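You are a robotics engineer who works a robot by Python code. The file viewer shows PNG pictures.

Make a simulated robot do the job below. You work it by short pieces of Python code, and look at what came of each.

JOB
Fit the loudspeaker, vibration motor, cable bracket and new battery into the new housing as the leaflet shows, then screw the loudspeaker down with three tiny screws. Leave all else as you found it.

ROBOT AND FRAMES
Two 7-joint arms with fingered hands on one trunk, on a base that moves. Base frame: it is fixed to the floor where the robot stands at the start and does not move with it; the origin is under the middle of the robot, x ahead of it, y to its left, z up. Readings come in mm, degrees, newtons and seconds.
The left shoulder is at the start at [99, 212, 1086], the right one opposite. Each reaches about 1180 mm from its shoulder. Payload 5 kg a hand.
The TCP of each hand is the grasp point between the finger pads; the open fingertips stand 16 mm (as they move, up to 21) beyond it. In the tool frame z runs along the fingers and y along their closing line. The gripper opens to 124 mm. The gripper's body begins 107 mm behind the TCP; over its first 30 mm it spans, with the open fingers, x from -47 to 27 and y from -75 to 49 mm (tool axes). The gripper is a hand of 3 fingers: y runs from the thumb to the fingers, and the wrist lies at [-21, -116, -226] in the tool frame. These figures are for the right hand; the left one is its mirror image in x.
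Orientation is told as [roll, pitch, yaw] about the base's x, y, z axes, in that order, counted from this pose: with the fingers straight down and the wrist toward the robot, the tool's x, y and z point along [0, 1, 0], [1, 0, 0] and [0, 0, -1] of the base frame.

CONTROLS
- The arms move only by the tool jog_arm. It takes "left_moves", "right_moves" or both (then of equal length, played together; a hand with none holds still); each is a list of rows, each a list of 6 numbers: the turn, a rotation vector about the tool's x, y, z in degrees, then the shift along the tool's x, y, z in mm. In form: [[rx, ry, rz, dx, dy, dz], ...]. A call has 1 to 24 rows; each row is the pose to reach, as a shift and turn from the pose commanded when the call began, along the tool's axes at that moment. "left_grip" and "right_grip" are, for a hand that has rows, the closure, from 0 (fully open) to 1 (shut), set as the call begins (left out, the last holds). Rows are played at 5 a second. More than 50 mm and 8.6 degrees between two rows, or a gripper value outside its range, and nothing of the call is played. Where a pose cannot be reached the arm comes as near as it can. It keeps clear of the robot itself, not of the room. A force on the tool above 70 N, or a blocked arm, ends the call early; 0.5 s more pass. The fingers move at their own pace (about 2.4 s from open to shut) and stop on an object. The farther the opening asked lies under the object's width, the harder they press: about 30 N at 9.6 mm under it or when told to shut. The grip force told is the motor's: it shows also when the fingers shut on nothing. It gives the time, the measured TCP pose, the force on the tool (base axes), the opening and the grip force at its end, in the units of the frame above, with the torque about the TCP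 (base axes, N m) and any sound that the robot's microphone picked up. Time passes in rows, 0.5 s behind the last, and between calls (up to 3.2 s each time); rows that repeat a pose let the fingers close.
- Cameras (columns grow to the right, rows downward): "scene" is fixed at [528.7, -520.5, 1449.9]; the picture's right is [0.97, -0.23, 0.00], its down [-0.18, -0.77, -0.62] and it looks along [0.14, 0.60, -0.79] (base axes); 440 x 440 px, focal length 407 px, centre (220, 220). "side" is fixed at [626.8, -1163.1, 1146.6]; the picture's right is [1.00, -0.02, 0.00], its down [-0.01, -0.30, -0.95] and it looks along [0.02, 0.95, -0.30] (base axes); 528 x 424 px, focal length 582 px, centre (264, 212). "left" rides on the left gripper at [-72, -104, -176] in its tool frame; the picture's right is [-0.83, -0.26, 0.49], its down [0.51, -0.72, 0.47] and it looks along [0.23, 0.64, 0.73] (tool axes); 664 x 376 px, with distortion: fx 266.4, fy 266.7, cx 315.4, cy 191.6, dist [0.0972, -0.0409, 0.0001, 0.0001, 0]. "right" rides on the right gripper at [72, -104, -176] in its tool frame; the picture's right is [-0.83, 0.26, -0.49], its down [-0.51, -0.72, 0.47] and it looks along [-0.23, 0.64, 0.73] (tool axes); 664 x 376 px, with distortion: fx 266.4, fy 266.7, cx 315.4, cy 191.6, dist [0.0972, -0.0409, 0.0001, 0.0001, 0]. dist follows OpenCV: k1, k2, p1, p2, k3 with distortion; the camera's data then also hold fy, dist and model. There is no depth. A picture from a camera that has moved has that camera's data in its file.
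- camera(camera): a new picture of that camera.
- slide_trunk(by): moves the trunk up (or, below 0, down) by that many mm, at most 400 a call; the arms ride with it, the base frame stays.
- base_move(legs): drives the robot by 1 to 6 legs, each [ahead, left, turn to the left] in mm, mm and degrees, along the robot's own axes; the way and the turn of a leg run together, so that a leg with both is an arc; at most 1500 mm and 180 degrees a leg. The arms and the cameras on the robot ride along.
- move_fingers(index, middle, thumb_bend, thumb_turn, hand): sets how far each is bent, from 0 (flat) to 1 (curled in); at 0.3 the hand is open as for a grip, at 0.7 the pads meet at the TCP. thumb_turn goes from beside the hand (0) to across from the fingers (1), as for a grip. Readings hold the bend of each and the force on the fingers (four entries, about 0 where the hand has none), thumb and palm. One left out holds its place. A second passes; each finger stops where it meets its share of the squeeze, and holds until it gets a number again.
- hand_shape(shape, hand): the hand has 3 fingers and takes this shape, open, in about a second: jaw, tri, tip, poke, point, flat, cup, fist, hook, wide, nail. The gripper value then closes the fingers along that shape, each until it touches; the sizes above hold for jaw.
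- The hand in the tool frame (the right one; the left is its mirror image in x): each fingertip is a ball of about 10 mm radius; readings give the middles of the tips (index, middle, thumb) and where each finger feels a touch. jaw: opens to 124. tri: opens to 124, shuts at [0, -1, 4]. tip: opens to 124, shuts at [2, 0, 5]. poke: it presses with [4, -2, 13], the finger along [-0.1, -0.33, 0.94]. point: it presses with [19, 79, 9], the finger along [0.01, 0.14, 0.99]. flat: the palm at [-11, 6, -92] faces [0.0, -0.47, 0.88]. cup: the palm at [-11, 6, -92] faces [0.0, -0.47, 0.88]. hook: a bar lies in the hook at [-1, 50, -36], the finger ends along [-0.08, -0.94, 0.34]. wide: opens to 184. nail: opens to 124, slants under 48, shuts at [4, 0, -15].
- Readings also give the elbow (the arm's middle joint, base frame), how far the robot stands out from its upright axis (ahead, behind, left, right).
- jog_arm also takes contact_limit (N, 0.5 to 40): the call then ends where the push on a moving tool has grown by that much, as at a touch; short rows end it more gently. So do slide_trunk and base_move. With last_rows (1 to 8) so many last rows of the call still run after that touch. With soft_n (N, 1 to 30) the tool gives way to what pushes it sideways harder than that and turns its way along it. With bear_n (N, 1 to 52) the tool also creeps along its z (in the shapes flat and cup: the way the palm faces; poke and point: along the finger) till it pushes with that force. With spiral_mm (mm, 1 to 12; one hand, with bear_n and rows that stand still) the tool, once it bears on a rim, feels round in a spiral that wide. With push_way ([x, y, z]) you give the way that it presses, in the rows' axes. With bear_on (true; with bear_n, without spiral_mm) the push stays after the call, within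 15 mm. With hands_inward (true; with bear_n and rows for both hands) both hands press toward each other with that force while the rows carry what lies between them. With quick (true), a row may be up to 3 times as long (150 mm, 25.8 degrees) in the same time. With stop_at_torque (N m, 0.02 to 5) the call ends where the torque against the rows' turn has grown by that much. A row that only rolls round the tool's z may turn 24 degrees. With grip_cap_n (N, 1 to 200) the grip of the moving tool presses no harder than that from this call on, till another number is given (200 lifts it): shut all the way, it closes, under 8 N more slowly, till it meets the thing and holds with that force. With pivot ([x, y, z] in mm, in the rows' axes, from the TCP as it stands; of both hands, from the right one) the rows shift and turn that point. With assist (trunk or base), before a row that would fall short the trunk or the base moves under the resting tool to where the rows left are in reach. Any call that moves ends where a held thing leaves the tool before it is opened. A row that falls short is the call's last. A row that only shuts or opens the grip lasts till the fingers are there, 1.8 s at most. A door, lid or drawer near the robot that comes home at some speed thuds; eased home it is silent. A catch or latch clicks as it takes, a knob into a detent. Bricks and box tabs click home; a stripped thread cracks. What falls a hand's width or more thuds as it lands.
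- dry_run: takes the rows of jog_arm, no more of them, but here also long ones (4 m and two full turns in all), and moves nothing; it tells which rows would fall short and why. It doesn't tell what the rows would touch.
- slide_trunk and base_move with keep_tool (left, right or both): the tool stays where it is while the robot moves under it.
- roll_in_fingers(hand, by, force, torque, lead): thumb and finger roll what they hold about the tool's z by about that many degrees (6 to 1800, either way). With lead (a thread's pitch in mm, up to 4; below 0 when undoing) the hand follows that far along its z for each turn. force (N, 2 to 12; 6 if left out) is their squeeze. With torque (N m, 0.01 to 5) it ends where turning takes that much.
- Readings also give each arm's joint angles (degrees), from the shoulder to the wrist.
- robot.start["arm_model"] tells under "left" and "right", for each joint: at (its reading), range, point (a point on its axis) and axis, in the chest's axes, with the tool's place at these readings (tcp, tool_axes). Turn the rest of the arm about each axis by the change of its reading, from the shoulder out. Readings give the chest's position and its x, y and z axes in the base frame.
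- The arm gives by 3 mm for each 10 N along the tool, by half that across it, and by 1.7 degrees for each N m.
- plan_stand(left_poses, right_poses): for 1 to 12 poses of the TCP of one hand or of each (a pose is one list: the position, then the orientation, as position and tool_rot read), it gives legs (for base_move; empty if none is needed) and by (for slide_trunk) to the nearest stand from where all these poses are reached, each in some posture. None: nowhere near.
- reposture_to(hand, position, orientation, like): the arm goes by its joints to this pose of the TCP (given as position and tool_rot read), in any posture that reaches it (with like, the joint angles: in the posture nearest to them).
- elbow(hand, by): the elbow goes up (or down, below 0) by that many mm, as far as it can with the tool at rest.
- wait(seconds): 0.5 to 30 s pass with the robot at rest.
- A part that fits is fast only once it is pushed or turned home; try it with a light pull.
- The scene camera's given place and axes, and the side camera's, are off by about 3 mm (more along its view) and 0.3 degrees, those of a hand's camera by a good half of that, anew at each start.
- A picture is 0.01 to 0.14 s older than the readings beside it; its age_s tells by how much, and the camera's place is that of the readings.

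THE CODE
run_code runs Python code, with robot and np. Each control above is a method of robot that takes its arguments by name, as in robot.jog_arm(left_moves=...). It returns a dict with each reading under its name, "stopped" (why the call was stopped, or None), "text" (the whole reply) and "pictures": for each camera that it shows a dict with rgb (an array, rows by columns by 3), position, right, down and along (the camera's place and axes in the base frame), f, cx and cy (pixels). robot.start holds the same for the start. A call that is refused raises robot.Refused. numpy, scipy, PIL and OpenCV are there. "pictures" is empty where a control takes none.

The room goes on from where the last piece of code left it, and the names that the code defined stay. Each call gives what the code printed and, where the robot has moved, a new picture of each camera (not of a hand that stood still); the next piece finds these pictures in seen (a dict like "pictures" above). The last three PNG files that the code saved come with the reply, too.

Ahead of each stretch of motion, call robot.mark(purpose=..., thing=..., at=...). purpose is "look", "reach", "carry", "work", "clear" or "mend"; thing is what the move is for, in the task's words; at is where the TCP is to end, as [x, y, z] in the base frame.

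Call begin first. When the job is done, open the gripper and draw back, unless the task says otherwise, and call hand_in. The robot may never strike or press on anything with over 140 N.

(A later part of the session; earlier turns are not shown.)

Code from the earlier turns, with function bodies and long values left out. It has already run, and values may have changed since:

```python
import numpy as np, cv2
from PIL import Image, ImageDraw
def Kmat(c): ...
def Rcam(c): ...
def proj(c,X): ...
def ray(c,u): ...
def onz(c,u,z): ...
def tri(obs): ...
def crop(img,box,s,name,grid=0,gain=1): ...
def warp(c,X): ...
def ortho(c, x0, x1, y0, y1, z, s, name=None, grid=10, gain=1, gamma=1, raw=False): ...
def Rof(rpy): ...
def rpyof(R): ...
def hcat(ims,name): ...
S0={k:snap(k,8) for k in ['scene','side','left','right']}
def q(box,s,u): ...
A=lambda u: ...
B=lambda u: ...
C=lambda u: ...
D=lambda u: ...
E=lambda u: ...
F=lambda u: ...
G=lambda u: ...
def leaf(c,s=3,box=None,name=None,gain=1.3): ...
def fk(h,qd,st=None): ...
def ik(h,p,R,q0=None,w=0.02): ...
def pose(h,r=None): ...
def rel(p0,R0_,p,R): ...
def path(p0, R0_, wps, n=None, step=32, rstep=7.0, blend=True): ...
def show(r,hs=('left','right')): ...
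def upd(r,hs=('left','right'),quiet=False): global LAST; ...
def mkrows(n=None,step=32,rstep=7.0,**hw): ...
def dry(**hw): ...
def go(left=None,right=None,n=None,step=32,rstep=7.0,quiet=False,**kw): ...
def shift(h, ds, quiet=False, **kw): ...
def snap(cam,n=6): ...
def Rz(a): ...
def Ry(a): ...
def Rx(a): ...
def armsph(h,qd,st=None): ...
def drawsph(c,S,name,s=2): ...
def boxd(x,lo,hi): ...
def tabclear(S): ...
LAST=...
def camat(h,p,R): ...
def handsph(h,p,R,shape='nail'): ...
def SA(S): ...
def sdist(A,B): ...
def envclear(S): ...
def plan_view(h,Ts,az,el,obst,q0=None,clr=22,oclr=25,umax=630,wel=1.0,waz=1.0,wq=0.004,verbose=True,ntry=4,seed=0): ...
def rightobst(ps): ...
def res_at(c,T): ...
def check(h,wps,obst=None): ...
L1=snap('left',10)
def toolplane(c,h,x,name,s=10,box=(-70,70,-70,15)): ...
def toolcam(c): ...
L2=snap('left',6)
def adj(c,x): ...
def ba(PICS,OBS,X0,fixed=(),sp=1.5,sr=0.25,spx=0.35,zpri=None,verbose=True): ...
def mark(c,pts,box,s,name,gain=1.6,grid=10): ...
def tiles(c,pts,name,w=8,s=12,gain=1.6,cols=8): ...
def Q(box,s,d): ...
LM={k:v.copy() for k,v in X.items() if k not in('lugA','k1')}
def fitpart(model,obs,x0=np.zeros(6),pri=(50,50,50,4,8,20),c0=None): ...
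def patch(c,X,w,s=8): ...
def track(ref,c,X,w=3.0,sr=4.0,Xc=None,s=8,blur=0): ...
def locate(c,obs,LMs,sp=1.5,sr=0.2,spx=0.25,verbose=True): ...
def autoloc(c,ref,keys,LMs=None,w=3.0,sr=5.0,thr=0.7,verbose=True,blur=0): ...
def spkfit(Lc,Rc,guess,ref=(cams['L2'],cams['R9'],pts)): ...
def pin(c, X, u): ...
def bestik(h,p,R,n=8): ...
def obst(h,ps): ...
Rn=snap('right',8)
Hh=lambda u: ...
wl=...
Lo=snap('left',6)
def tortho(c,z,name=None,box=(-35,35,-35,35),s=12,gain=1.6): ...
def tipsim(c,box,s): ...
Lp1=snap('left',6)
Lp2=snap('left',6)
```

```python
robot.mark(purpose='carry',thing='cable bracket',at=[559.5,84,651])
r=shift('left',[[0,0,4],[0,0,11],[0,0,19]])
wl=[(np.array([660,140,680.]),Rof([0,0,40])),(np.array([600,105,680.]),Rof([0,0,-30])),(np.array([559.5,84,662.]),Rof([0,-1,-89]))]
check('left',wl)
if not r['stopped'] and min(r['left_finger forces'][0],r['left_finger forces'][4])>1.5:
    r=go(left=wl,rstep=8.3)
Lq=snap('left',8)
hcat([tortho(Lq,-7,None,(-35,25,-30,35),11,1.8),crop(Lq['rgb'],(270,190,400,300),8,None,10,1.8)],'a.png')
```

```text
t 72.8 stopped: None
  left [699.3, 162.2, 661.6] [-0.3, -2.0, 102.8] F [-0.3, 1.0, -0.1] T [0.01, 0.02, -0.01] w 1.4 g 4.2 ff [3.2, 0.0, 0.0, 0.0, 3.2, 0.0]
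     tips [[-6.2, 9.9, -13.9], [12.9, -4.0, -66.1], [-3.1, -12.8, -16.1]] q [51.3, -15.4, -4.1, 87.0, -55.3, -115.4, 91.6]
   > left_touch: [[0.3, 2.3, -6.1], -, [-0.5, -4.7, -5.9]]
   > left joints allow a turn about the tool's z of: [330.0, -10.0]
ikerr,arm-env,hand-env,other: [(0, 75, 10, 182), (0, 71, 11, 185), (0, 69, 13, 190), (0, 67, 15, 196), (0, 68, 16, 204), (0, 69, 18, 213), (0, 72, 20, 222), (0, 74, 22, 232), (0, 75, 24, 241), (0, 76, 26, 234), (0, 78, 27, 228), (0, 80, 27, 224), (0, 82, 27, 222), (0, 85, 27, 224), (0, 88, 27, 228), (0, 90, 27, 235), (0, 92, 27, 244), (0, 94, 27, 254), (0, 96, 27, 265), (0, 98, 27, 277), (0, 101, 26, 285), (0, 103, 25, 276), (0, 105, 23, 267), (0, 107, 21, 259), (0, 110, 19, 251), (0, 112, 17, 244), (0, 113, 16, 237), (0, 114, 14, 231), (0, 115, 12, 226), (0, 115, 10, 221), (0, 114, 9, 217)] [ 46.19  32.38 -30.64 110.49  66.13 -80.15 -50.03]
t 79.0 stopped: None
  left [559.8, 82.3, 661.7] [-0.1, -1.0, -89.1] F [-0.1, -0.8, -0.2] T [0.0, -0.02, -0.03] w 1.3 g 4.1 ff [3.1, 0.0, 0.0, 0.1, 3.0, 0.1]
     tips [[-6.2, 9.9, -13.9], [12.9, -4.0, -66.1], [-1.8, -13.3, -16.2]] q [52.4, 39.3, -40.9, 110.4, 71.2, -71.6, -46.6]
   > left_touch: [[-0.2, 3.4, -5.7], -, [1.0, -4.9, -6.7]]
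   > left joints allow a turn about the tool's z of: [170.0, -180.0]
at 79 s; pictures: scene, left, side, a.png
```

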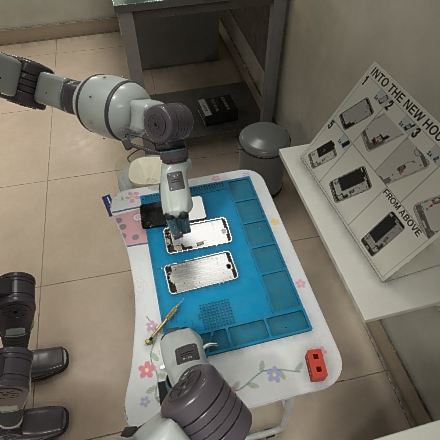

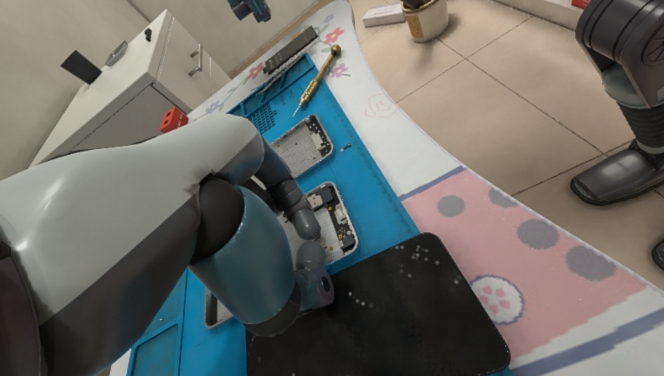

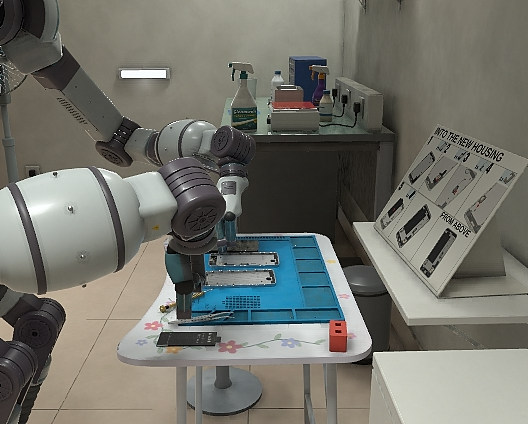

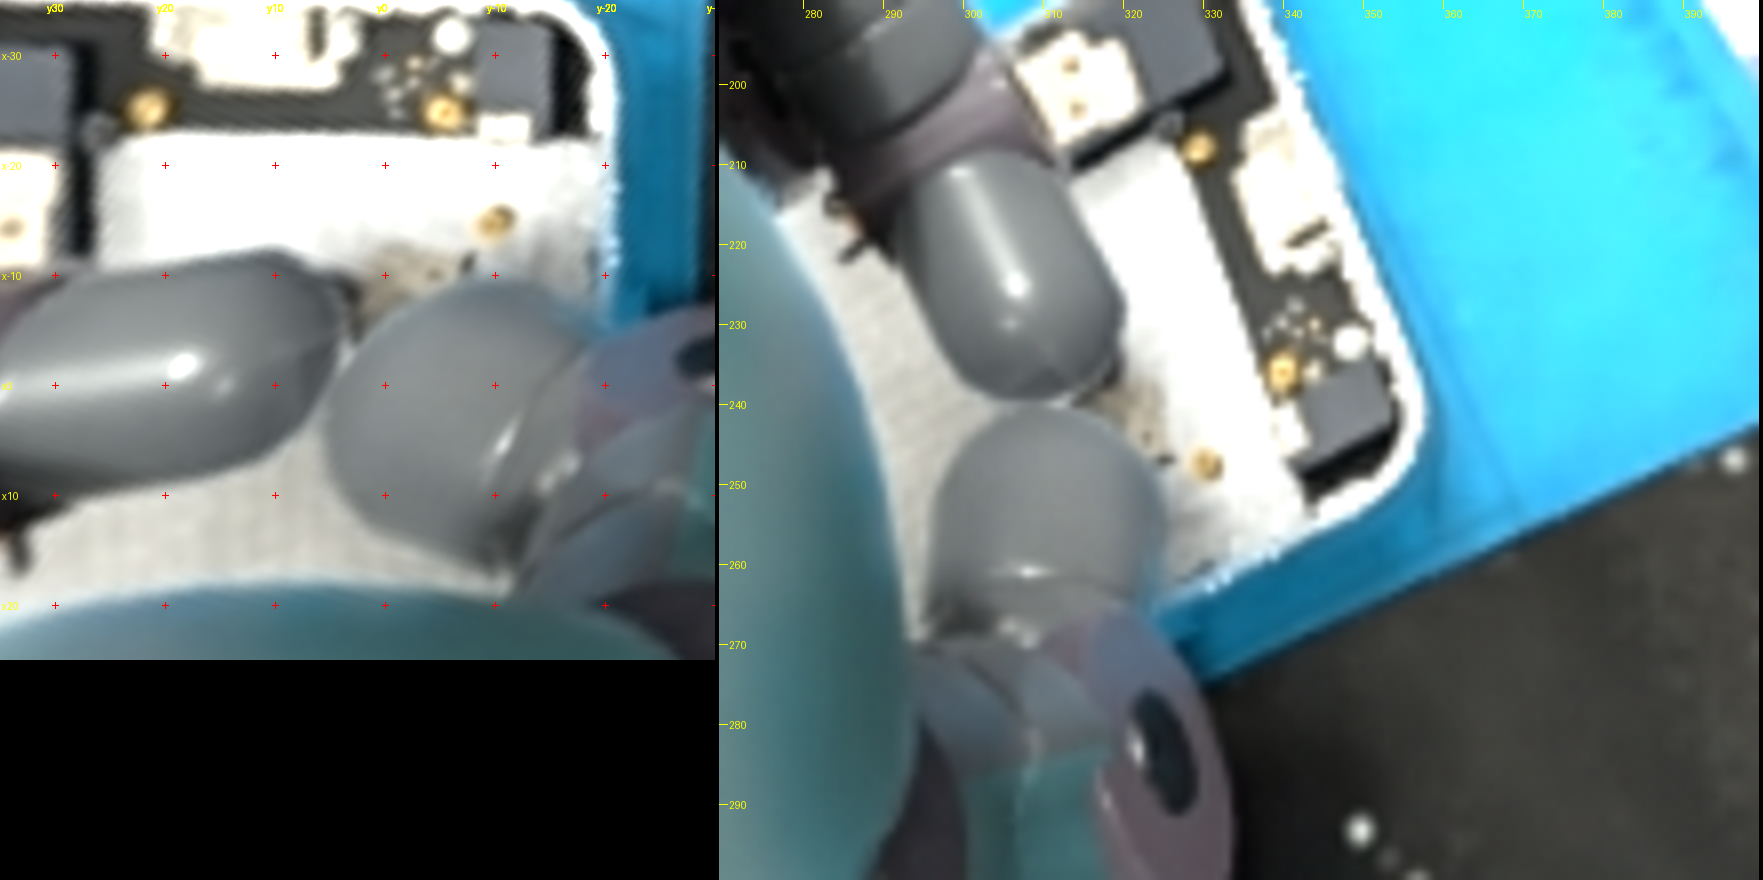

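```python
E8=lambda u:q((270,190),8,(u[0]-719,u[1]))
Lq_=locate(Lq,dict(bD=E8((1198,148)),bE=E8((1282,372)),bF=E8((1206,464)),s3=E8((1350,342))),LM)
def inhand(c,c_,u,zt):
    t=toolcam(c); Xt=onz(t,u,zt); d=np.linalg.norm(Xt-t['position']); return c_['position']+ray(c_,u)*d
ring=inhand(Lq,Lq_,(321.6,239.5),-7.7); print(ring-LM['bF'])
tiles(Lq,{'r':(321.6,239.5)},'a.png',10,20,1.6); tiles(Lp2,{'r':(321.6,239.5)},'b.png',10,20,3)
```

```text
loc [-1.32 -0.81 -0.69  0.03  0.04 -0.12] {'bD': [0.1, 0.1], 'bE': [0.1, 0.0], 'bF': [-0.3, -0.3], 's3': [0.1, 0.1]}
[-1.45  0.82 17.4 ]
at 79 s; pictures: a.png, b.png
```

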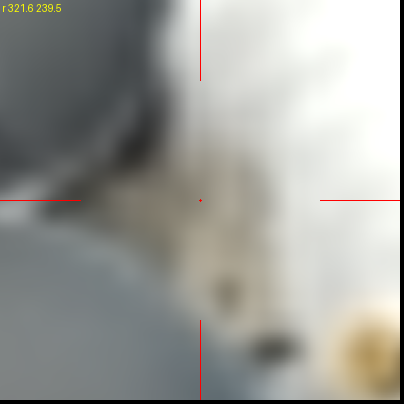

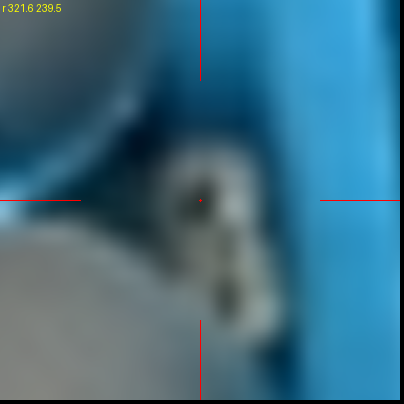

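```python
r=shift('left',[[1.4,-0.8,-4],[1.4,-0.8,-7]]+[[1.4,-0.8,-7-i] for i in range(1,9)],contact_limit=1.5)
Lr=snap('left',8)
Lr_=autoloc(Lr,Lq_,['bD','bE','s3','s2','s1'],sr=4)
ring=inhand(Lr,Lr_,(321.6,239.5),-7.7); print(ring-LM['bF'])
mark(Lr_,{k:LM[k] for k in ('bD','bE','bF','s3')},(290,185,360,265),12,'a.png',1.5)
```

```text
t 81.3 stopped: stopped in row 9 (left hand): the force on the tool changed by as much as was asked; the commanded pose now lies on the row's line, as far along as the tool got
  left [561.6, 83.2, 649.7] [-0.2, -1.1, -88.9] F [-0.1, 0.4, 0.2] T [0.01, 0.02, 0.02] w 1.3 g 4.1 ff [3.1, 0.0, 0.1, 0.0, 3.5, 0.0]
     tips [[-6.2, 9.9, -13.9], [12.9, -4.0, -66.1], [-1.8, -13.3, -16.2]] q [52.1, 38.9, -41.3, 109.3, 70.8, -70.9, -47.4]
   > left_touch: [[-0.6, 2.3, -6.1], -, [0.3, -6.1, -5.7]]
   > left joints allow a turn about the tool's z of: [170.0, -190.0]
   > stopped in row 9 (left hand): the force on the tool changed by as much as was asked; the commanded pose now lies on the row's line, as far along as the tool got
loc [-1.38  0.78  0.58 -0.01  0.05 -0.06] {'bD': [-0.1, -0.0], 'bE': [-0.1, 0.2], 's3': [0.1, 0.0], 's2': [-0.0, -0.1], 's1': [0.1, -0.1]}
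[-0.55 -0.18  6.24]
at 81 s; pictures: scene, left, side, a.png
```

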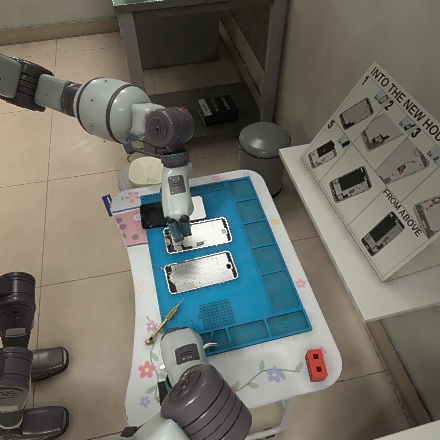

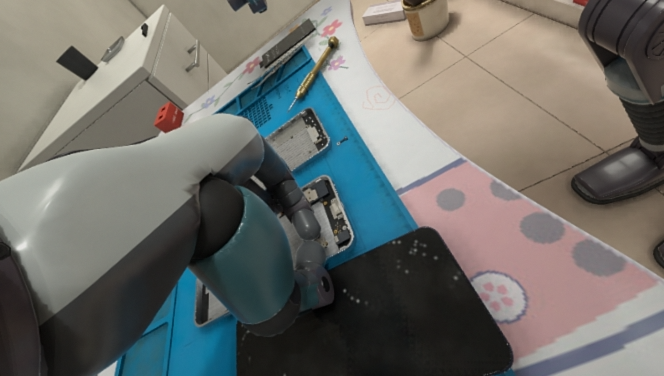

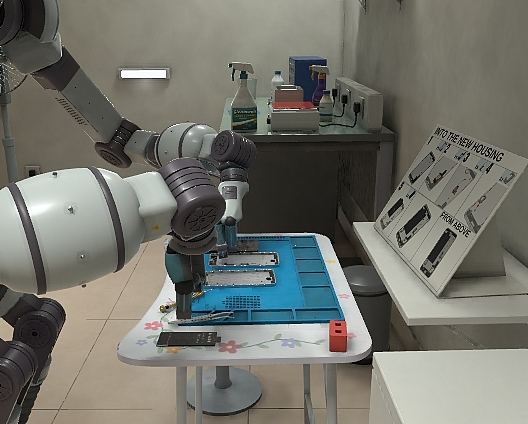

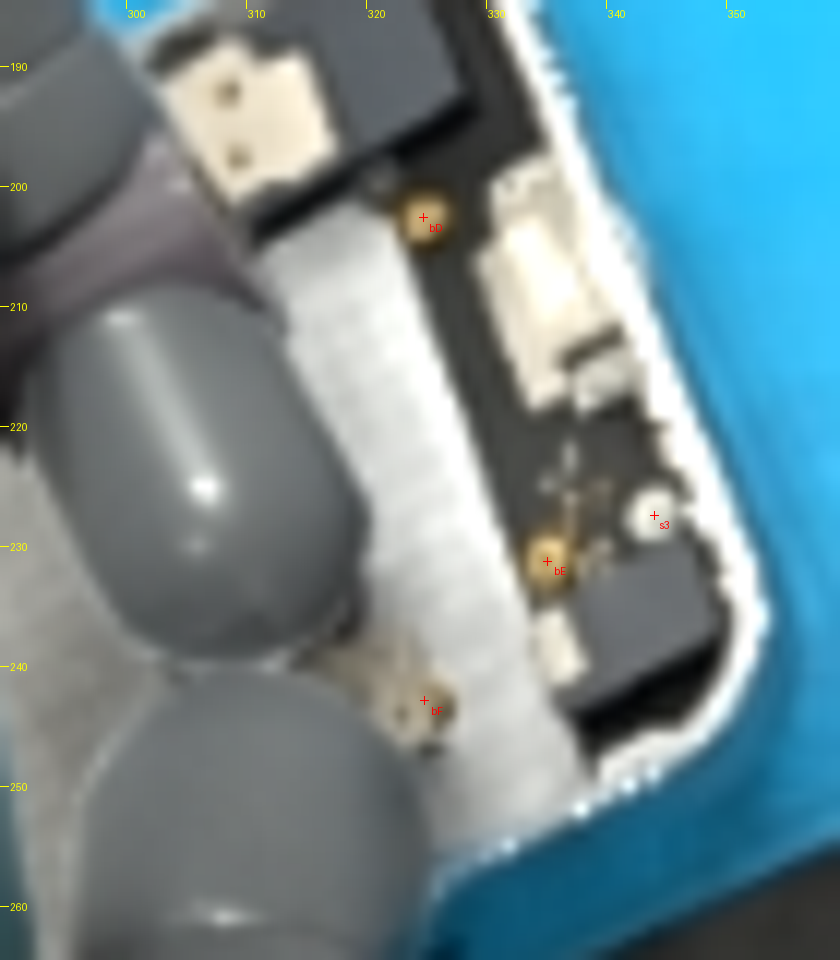

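```python
r=shift('left',[[0.3,0,0]],quiet=True)
r=shift('left',[[0,0,0],[0,0,0],[0,0,0.5]],left_grip=0.86)
Ls=snap('left',8)
Ls_=autoloc(Ls,Lq_,['bD','bE','s3','s2','s1'],sr=4)
hcat([mark(Ls_,{k:LM[k] for k in ('bD','bE','bF','s3')},(290,185,360,265),11,None,1.5),ortho(Ls_,525,575,65,105,651.7,17,None,5,1.4)],'a.png')
```

```text
t 83.7 stopped: None
  left [560.5, 82.5, 652.2] [-0.2, -1.0, -88.9] F [-1.5, -1.3, 2.6] T [0.04, 0.0, 0.03] w 19.5 g 0.0 ff [0.1, 0.0, 0.0, 0.1, 3.0, 0.0]
     tips [[-4.8, 18.5, -14.0], [12.6, -4.4, -57.3], [-3.5, -22.5, -17.0]] q [52.2, 38.9, -41.2, 109.4, 70.8, -71.1, -47.3]
   > left_touch: [-, -, [-2.4, -24.0, -5.8]]
   > left joints allow a turn about the tool's z of: [170.0, -190.0]
loc [-0.05  0.14  0.51 -0.01 -0.   -0.06] {'bD': [0.0, -0.0], 'bE': [-0.1, 0.1], 's3': [0.0, -0.0], 's2': [-0.1, 0.0], 's1': [0.2, -0.1]}
at 84 s; pictures: scene, left, side, a.png
```

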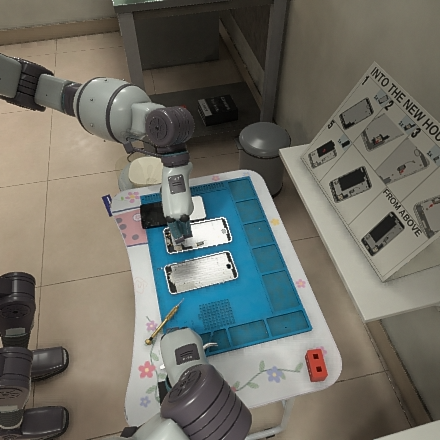

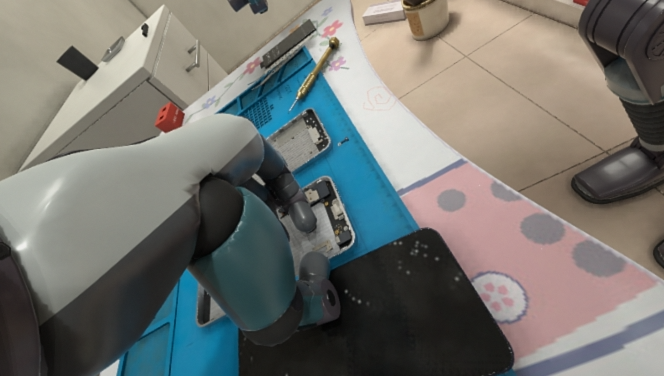

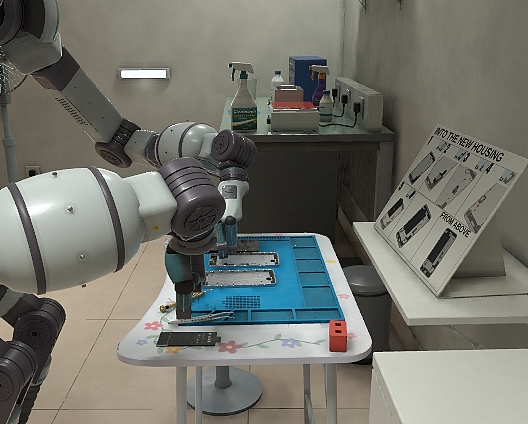

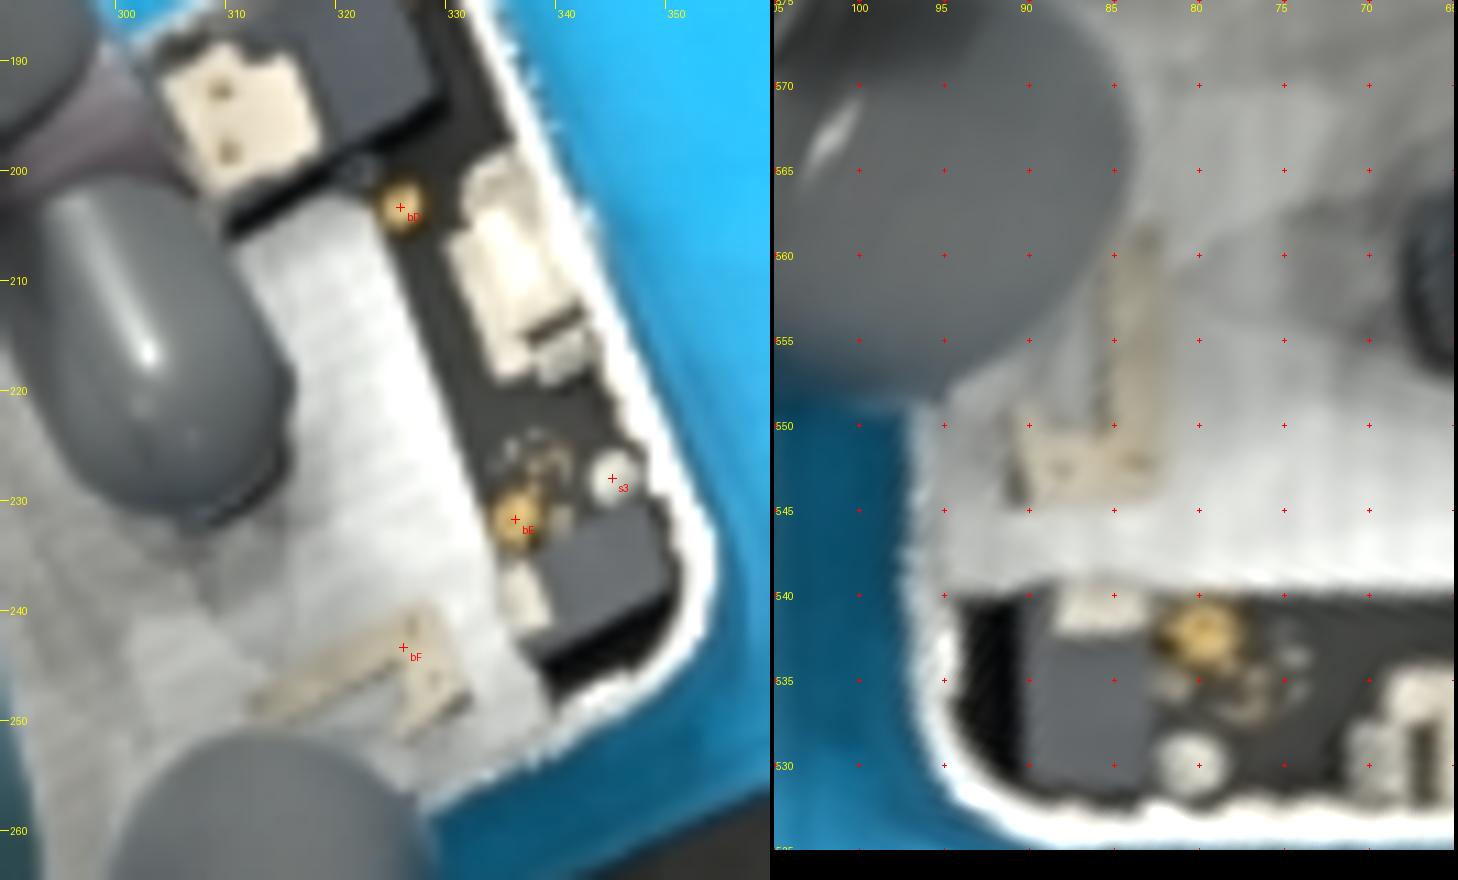

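```python
off=Ls_['position']-Ls['position']
Rp_=Rof([0,14,-89]); tp=np.array(LAST['left_fingertips'][0]); tg=np.array([555.5,84.5,665])-Rp_@tp; print(tg)
robot.mark(purpose='work',thing='cable bracket',at=[float(v) for v in tg-[0,0,3]])
p,R=pose('left')
r=go(left=[(p+[0,4,7],Rof([0,6,-89])),(tg,Rp_)],n=4)
r=upd(robot.jog_arm(left_moves=[[0,0,0,0,0,0]]*7,bear_n=6),('left',))
Lt=snap('left',8)
Lt_=autoloc(Lt,Ls_,['bD','bE','s3','s2','s1'],sr=4)
hcat([mark(Lt_,{k:LM[k] for k in ('bD','bE','bF','s3')},(285,165,355,245),11,None,1.5),ortho(Lt_,525,575,65,105,651.7,17,None,5,1.4)],'a.png')
```

```text
[559.93 105.92 655.89]
t 84.9 stopped: None
  left [561.8, 107.0, 655.5] [0.0, 13.9, -89.0] F [-0.6, -0.4, -0.1] T [0.02, 0.01, 0.03] w 18.1 g 0.1 ff [0.1, 0.0, 0.1, 0.1, 0.0, 0.0]
     tips [[-4.8, 18.5, -14.0], [12.6, -4.4, -57.3], [-2.6, -18.7, -17.3]] q [57.6, 38.3, -47.0, 111.2, 60.3, -81.3, -38.4]
   > left joints allow a turn about the tool's z of: [180.0, -190.0]
t 86.7 stopped: None
  left [560.8, 107.6, 652.4] [0.1, 14.0, -88.9] F [-0.5, -0.5, 5.2] T [-0.13, 0.02, -0.01] w 17.1 g 0.0 ff [5.6, 0.1, 0.0, 0.0, 0.0, 0.1]
     tips [[-4.7, 17.9, -14.8], [12.6, -4.4, -57.3], [-2.6, -18.7, -17.3]] q [57.5, 38.3, -47.1, 111.0, 60.1, -81.0, -38.7]
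   > left_mean force: [-0.31, -1.08, 3.88]
   > left_touch: [[-4.9, 21.8, -6.1], -, -]
   > right_mean force: [0.08, 0.05, 0.1]
   > left joints allow a turn about the tool's z of: [180.0, -190.0]
loc [-0.52 -1.29 -0.28 -0.05  0.05 -0.03] {'bD': [0.1, 0.1], 'bE': [0.3, -0.1], 's3': [-0.2, -0.0], 's2': [-0.1, 0.1], 's1': [0.0, -0.1]}
at 87 s; pictures: scene, left, side, a.png
```

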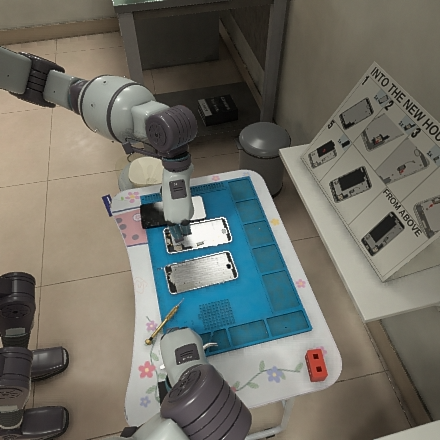

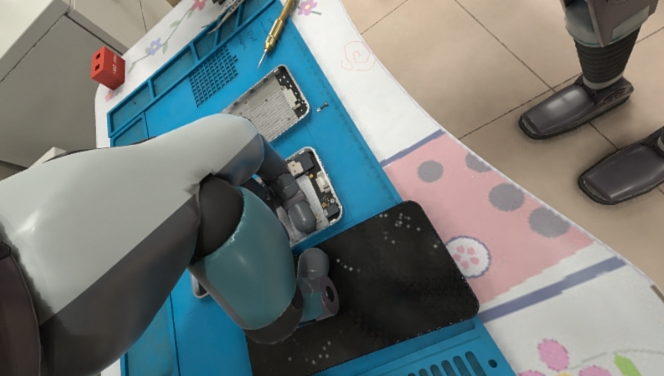

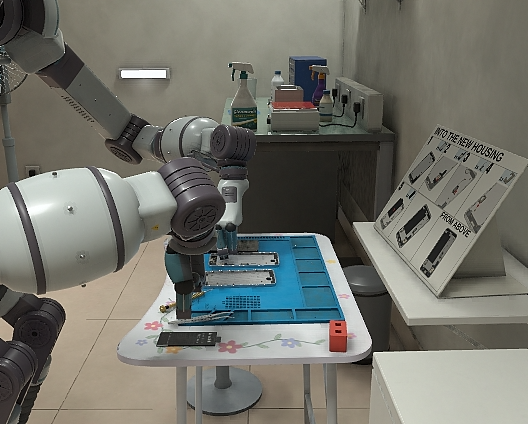

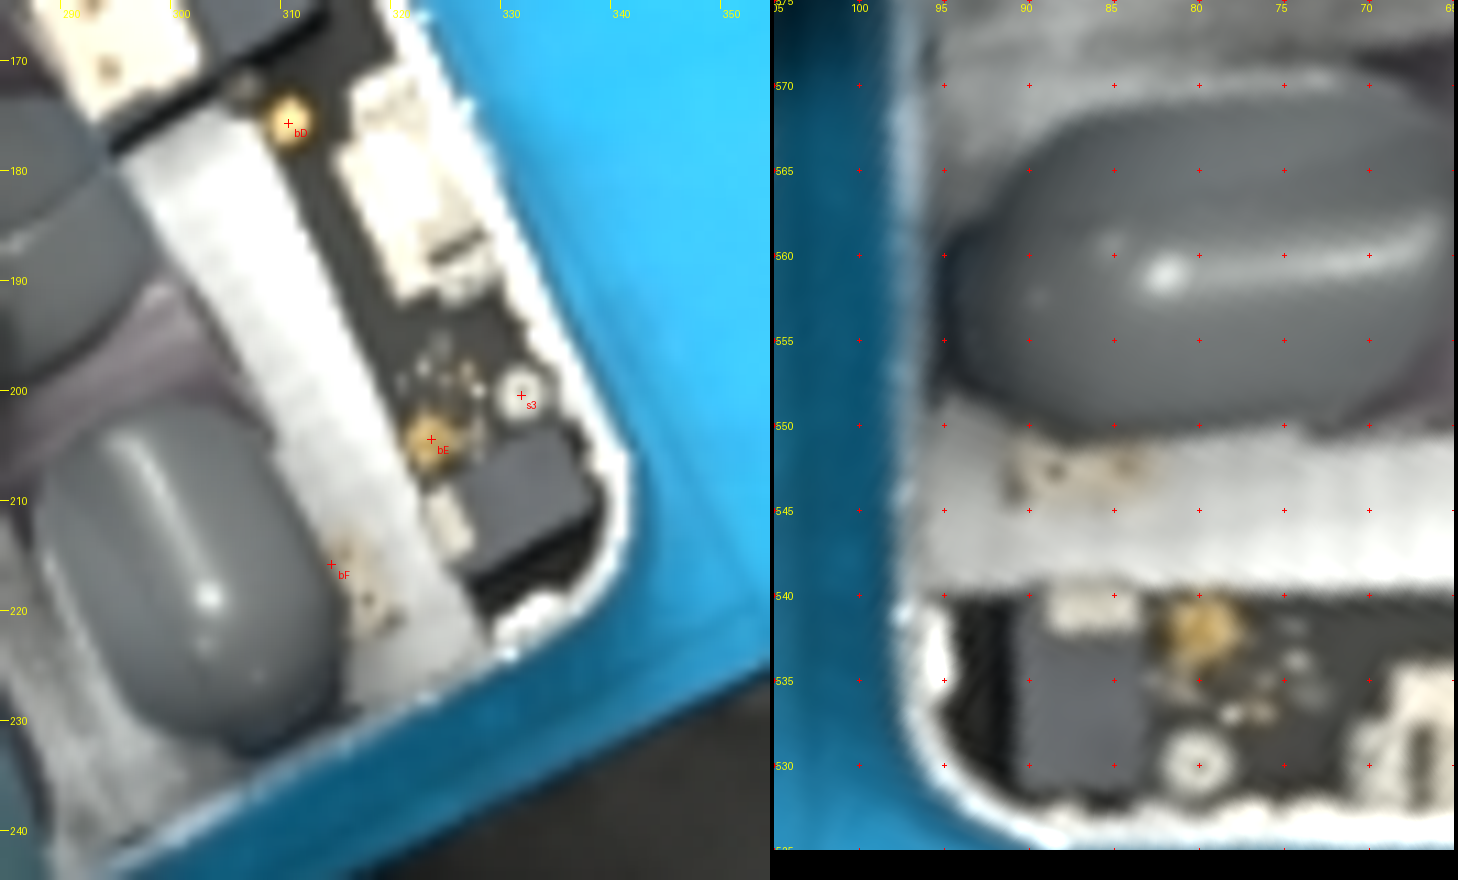

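```python
r=shift('left',[[0.6,0,0],[1.2,0,0],[1.8,0,0],[1.8,0,0]],bear_n=4)
Lu=snap('left',8)
Lu_=autoloc(Lu,Lt_,['bD','bE','s3','s2','s1'],sr=4)
hcat([ortho(c,525,575,65,105,651.7,17,None,5,1.4) for c in (Lt_,Lu_)],'a.png')
```

```text
t 87.9 stopped: None
  left [562.5, 108.8, 653.6] [0.1, 13.9, -88.9] F [-0.4, 0.6, 4.4] T [-0.11, 0.0, -0.04] w 17.4 g 0.0 ff [5.1, 0.1, 0.0, 0.0, 0.0, 0.0]
     tips [[-5.2, 18.9, -14.2], [12.6, -4.4, -57.3], [-2.6, -18.7, -17.3]] q [57.6, 38.3, -47.1, 110.9, 60.1, -81.2, -38.7]
   > left_touch: [[-5.5, 23.1, -5.1], -, -]
   > left joints allow a turn about the tool's z of: [170.0, -190.0]
loc [-1.71  0.03  0.01 -0.01  0.08 -0.02] {'bD': [0.1, -0.2], 'bE': [-0.1, -0.0], 's3': [0.1, 0.1], 's2': [0.1, -0.1], 's1': [-0.2, 0.2]}
at 88 s; pictures: scene, side, a.png
```

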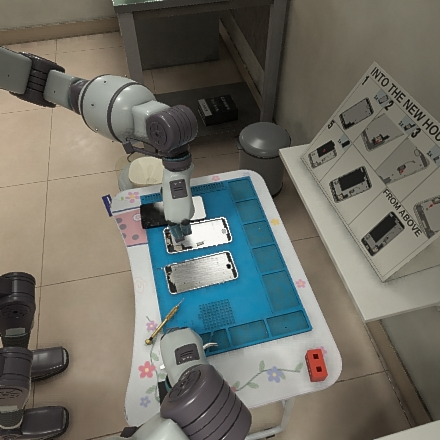

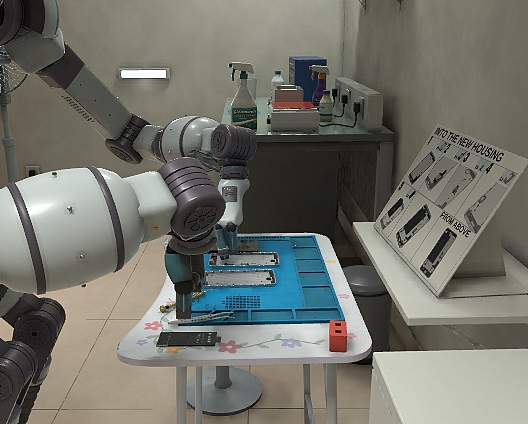

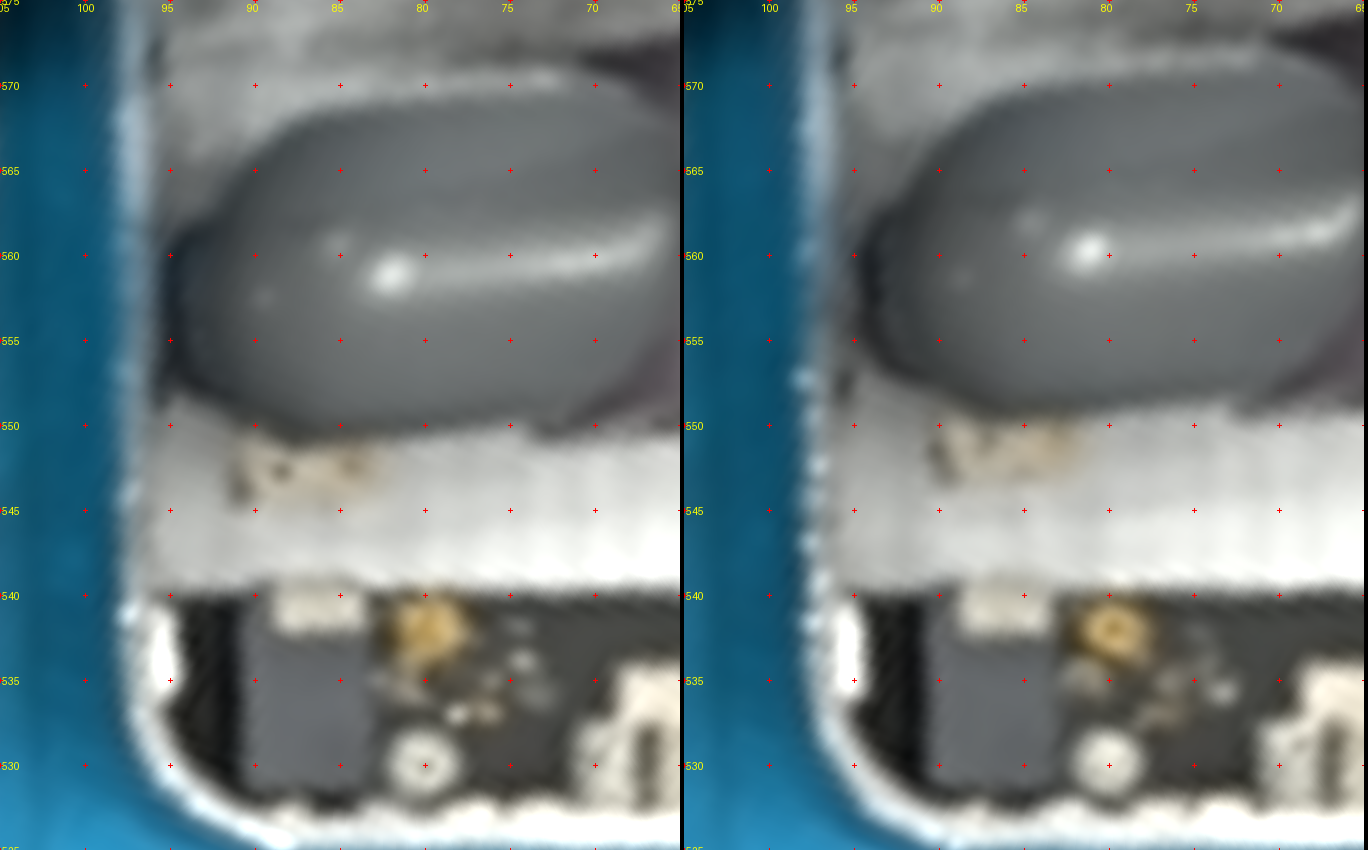

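```python
r=shift('left',[[0,0.5,0],[0,0.9,0],[0,0.9,0]],bear_n=4)
Lv=snap('left',8)
Lv_=autoloc(Lv,Lt_,['bD','bE','s3','s2','s1'],sr=4)
hcat([ortho(c,525,575,65,105,651.7,17,None,5,1.4) for c in (Lu_,Lv_)],'a.png')
ortho(Rn,450,580,-330,-220,649,8,'b.png',10,1.8)
SD3=snap('side',8);SC3=snap('scene',8)
hcat([ortho(c,450,580,-330,-240,649,6,None,10,1.5) for c in (SD3,)],'c.png')
```

```text
t 88.7 stopped: None
  left [562.7, 109.0, 653.6] [0.1, 13.9, -88.9] F [-0.2, -0.9, 4.5] T [-0.11, 0.03, 0.03] w 17.4 g 0.1 ff [4.8, 0.1, 0.0, 0.0, 0.1, 0.1]
     tips [[-5.2, 18.9, -14.2], [12.6, -4.4, -57.3], [-2.6, -18.7, -17.3]] q [57.6, 38.3, -47.0, 110.9, 60.2, -81.1, -38.7]
   > left_touch: [[-5.5, 23.0, -4.4], -, -]
   > left joints allow a turn about the tool's z of: [170.0, -190.0]
loc [-1.76  0.04  0.36 -0.03  0.08 -0.04] {'bD': [0.0, -0.1], 'bE': [-0.1, 0.1], 's3': [0.1, 0.0], 's2': [0.1, -0.1], 's1': [-0.1, 0.1]}
at 89 s; pictures: scene, side, a.png, b.png, c.png
```

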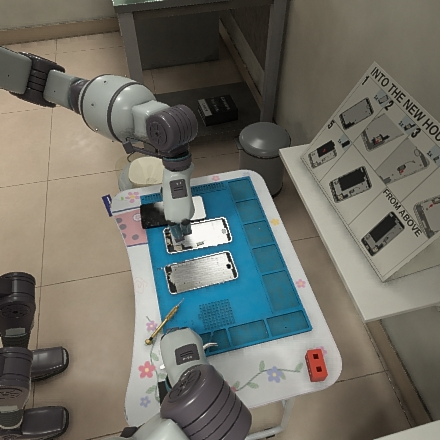

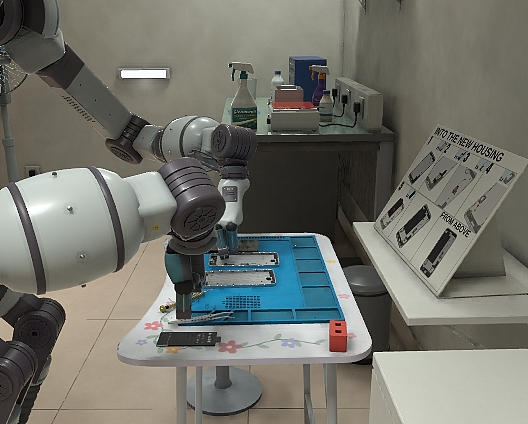

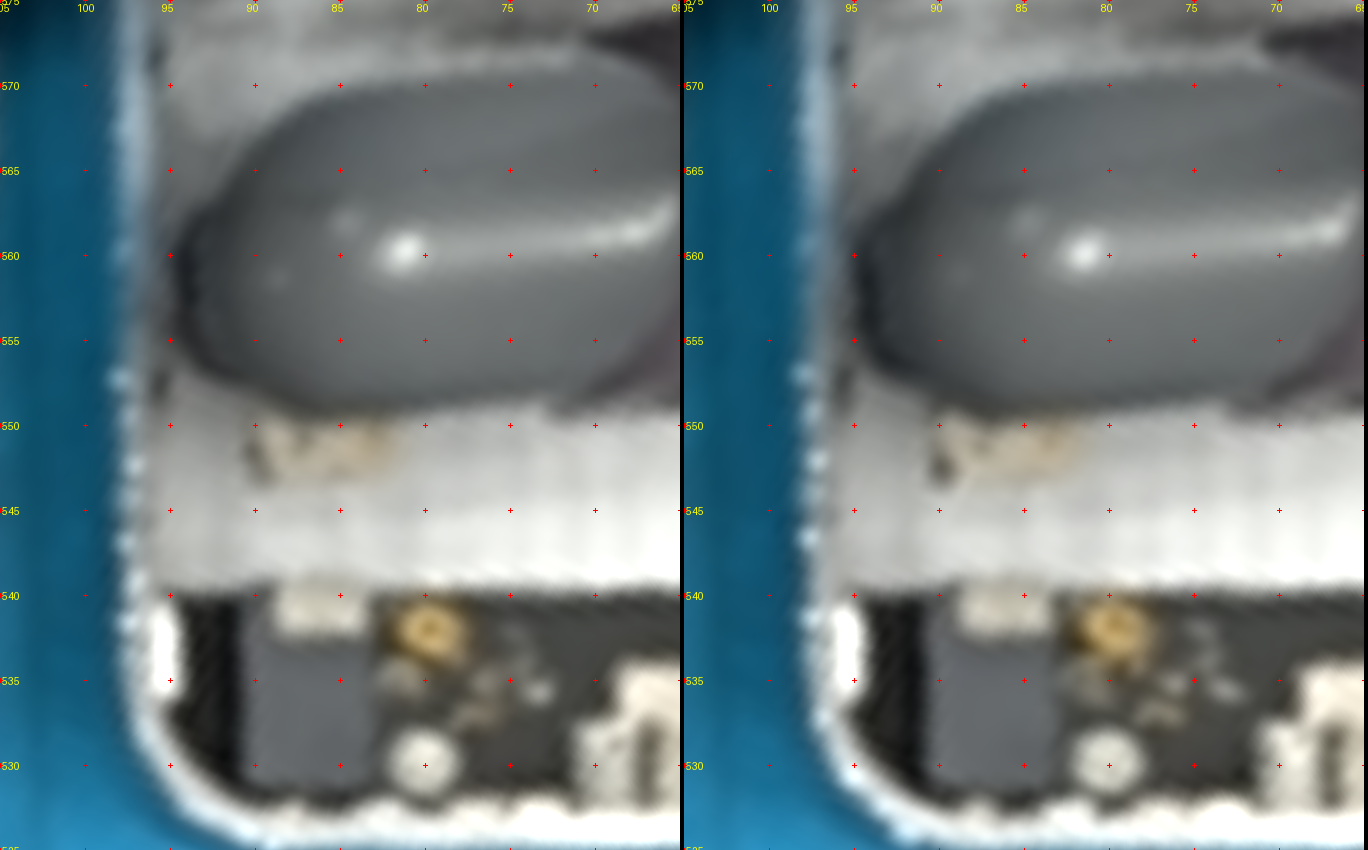

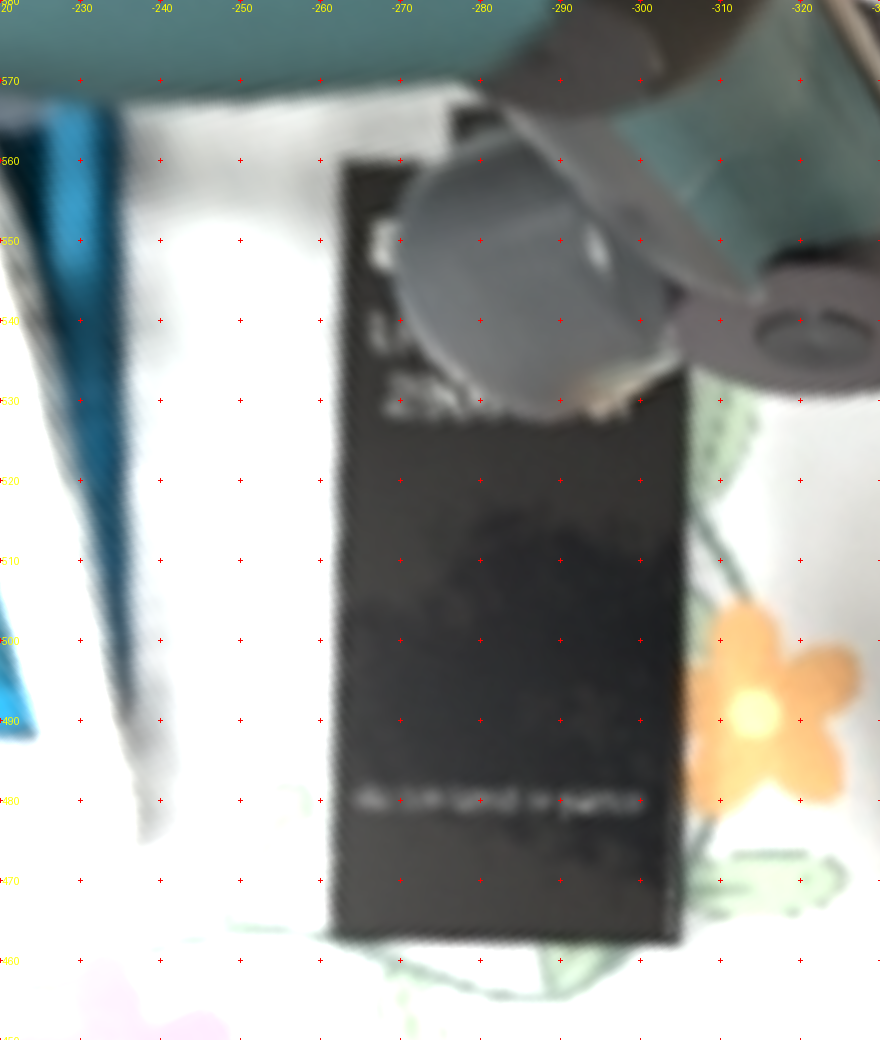

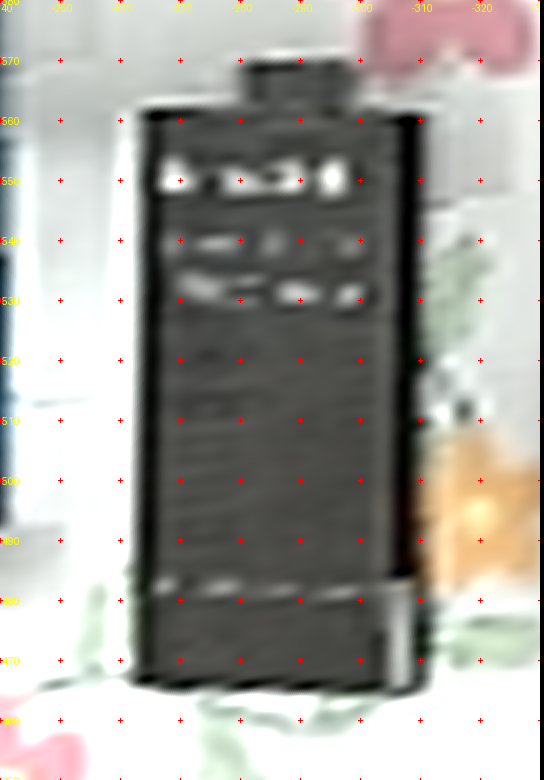

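```python
r=shift('left',[[0,0.5,0],[0,1.0,0],[0,1.0,0]],bear_n=4)
Lw=snap('left',8)
Lw_=autoloc(Lw,Lt_,['bD','bE','s3','s2','s1'],sr=4)
hcat([ortho(c,525,575,65,105,651.7,17,None,5,1.4) for c in (Lv_,Lw_)],'a.png')
hcat([leaf(c,8,(295,178,358,295),None,1.3) for c in (L1,S0['right'],L2)],'b.png')
leaf(S0['left'],7,(120,165,250,295),'c.png',1.3)
```

```text
t 89.5 stopped: None
  left [561.9, 110.0, 652.5] [0.1, 13.9, -88.9] F [1.1, -1.5, 2.4] T [-0.07, 0.0, 0.01] w 17.8 g 0.0 ff [3.4, 0.1, 0.1, 0.0, 0.0, 0.1]
     tips [[-5.2, 18.9, -14.2], [12.6, -4.4, -57.3], [-2.6, -18.7, -17.3]] q [57.6, 38.4, -47.0, 110.8, 60.2, -81.1, -38.8]
   > left_touch: [[-5.6, 23.9, -5.2], -, -]
   > left joints allow a turn about the tool's z of: [170.0, -190.0]
loc [-1.4  -0.54  0.47 -0.07  0.06 -0.01] {'bD': [-0.0, -0.2], 'bE': [-0.1, 0.0], 's3': [0.2, -0.0], 's2': [0.1, -0.0], 's1': [-0.2, 0.2]}
at 90 s; pictures: scene, side, a.png, b.png, c.png
```

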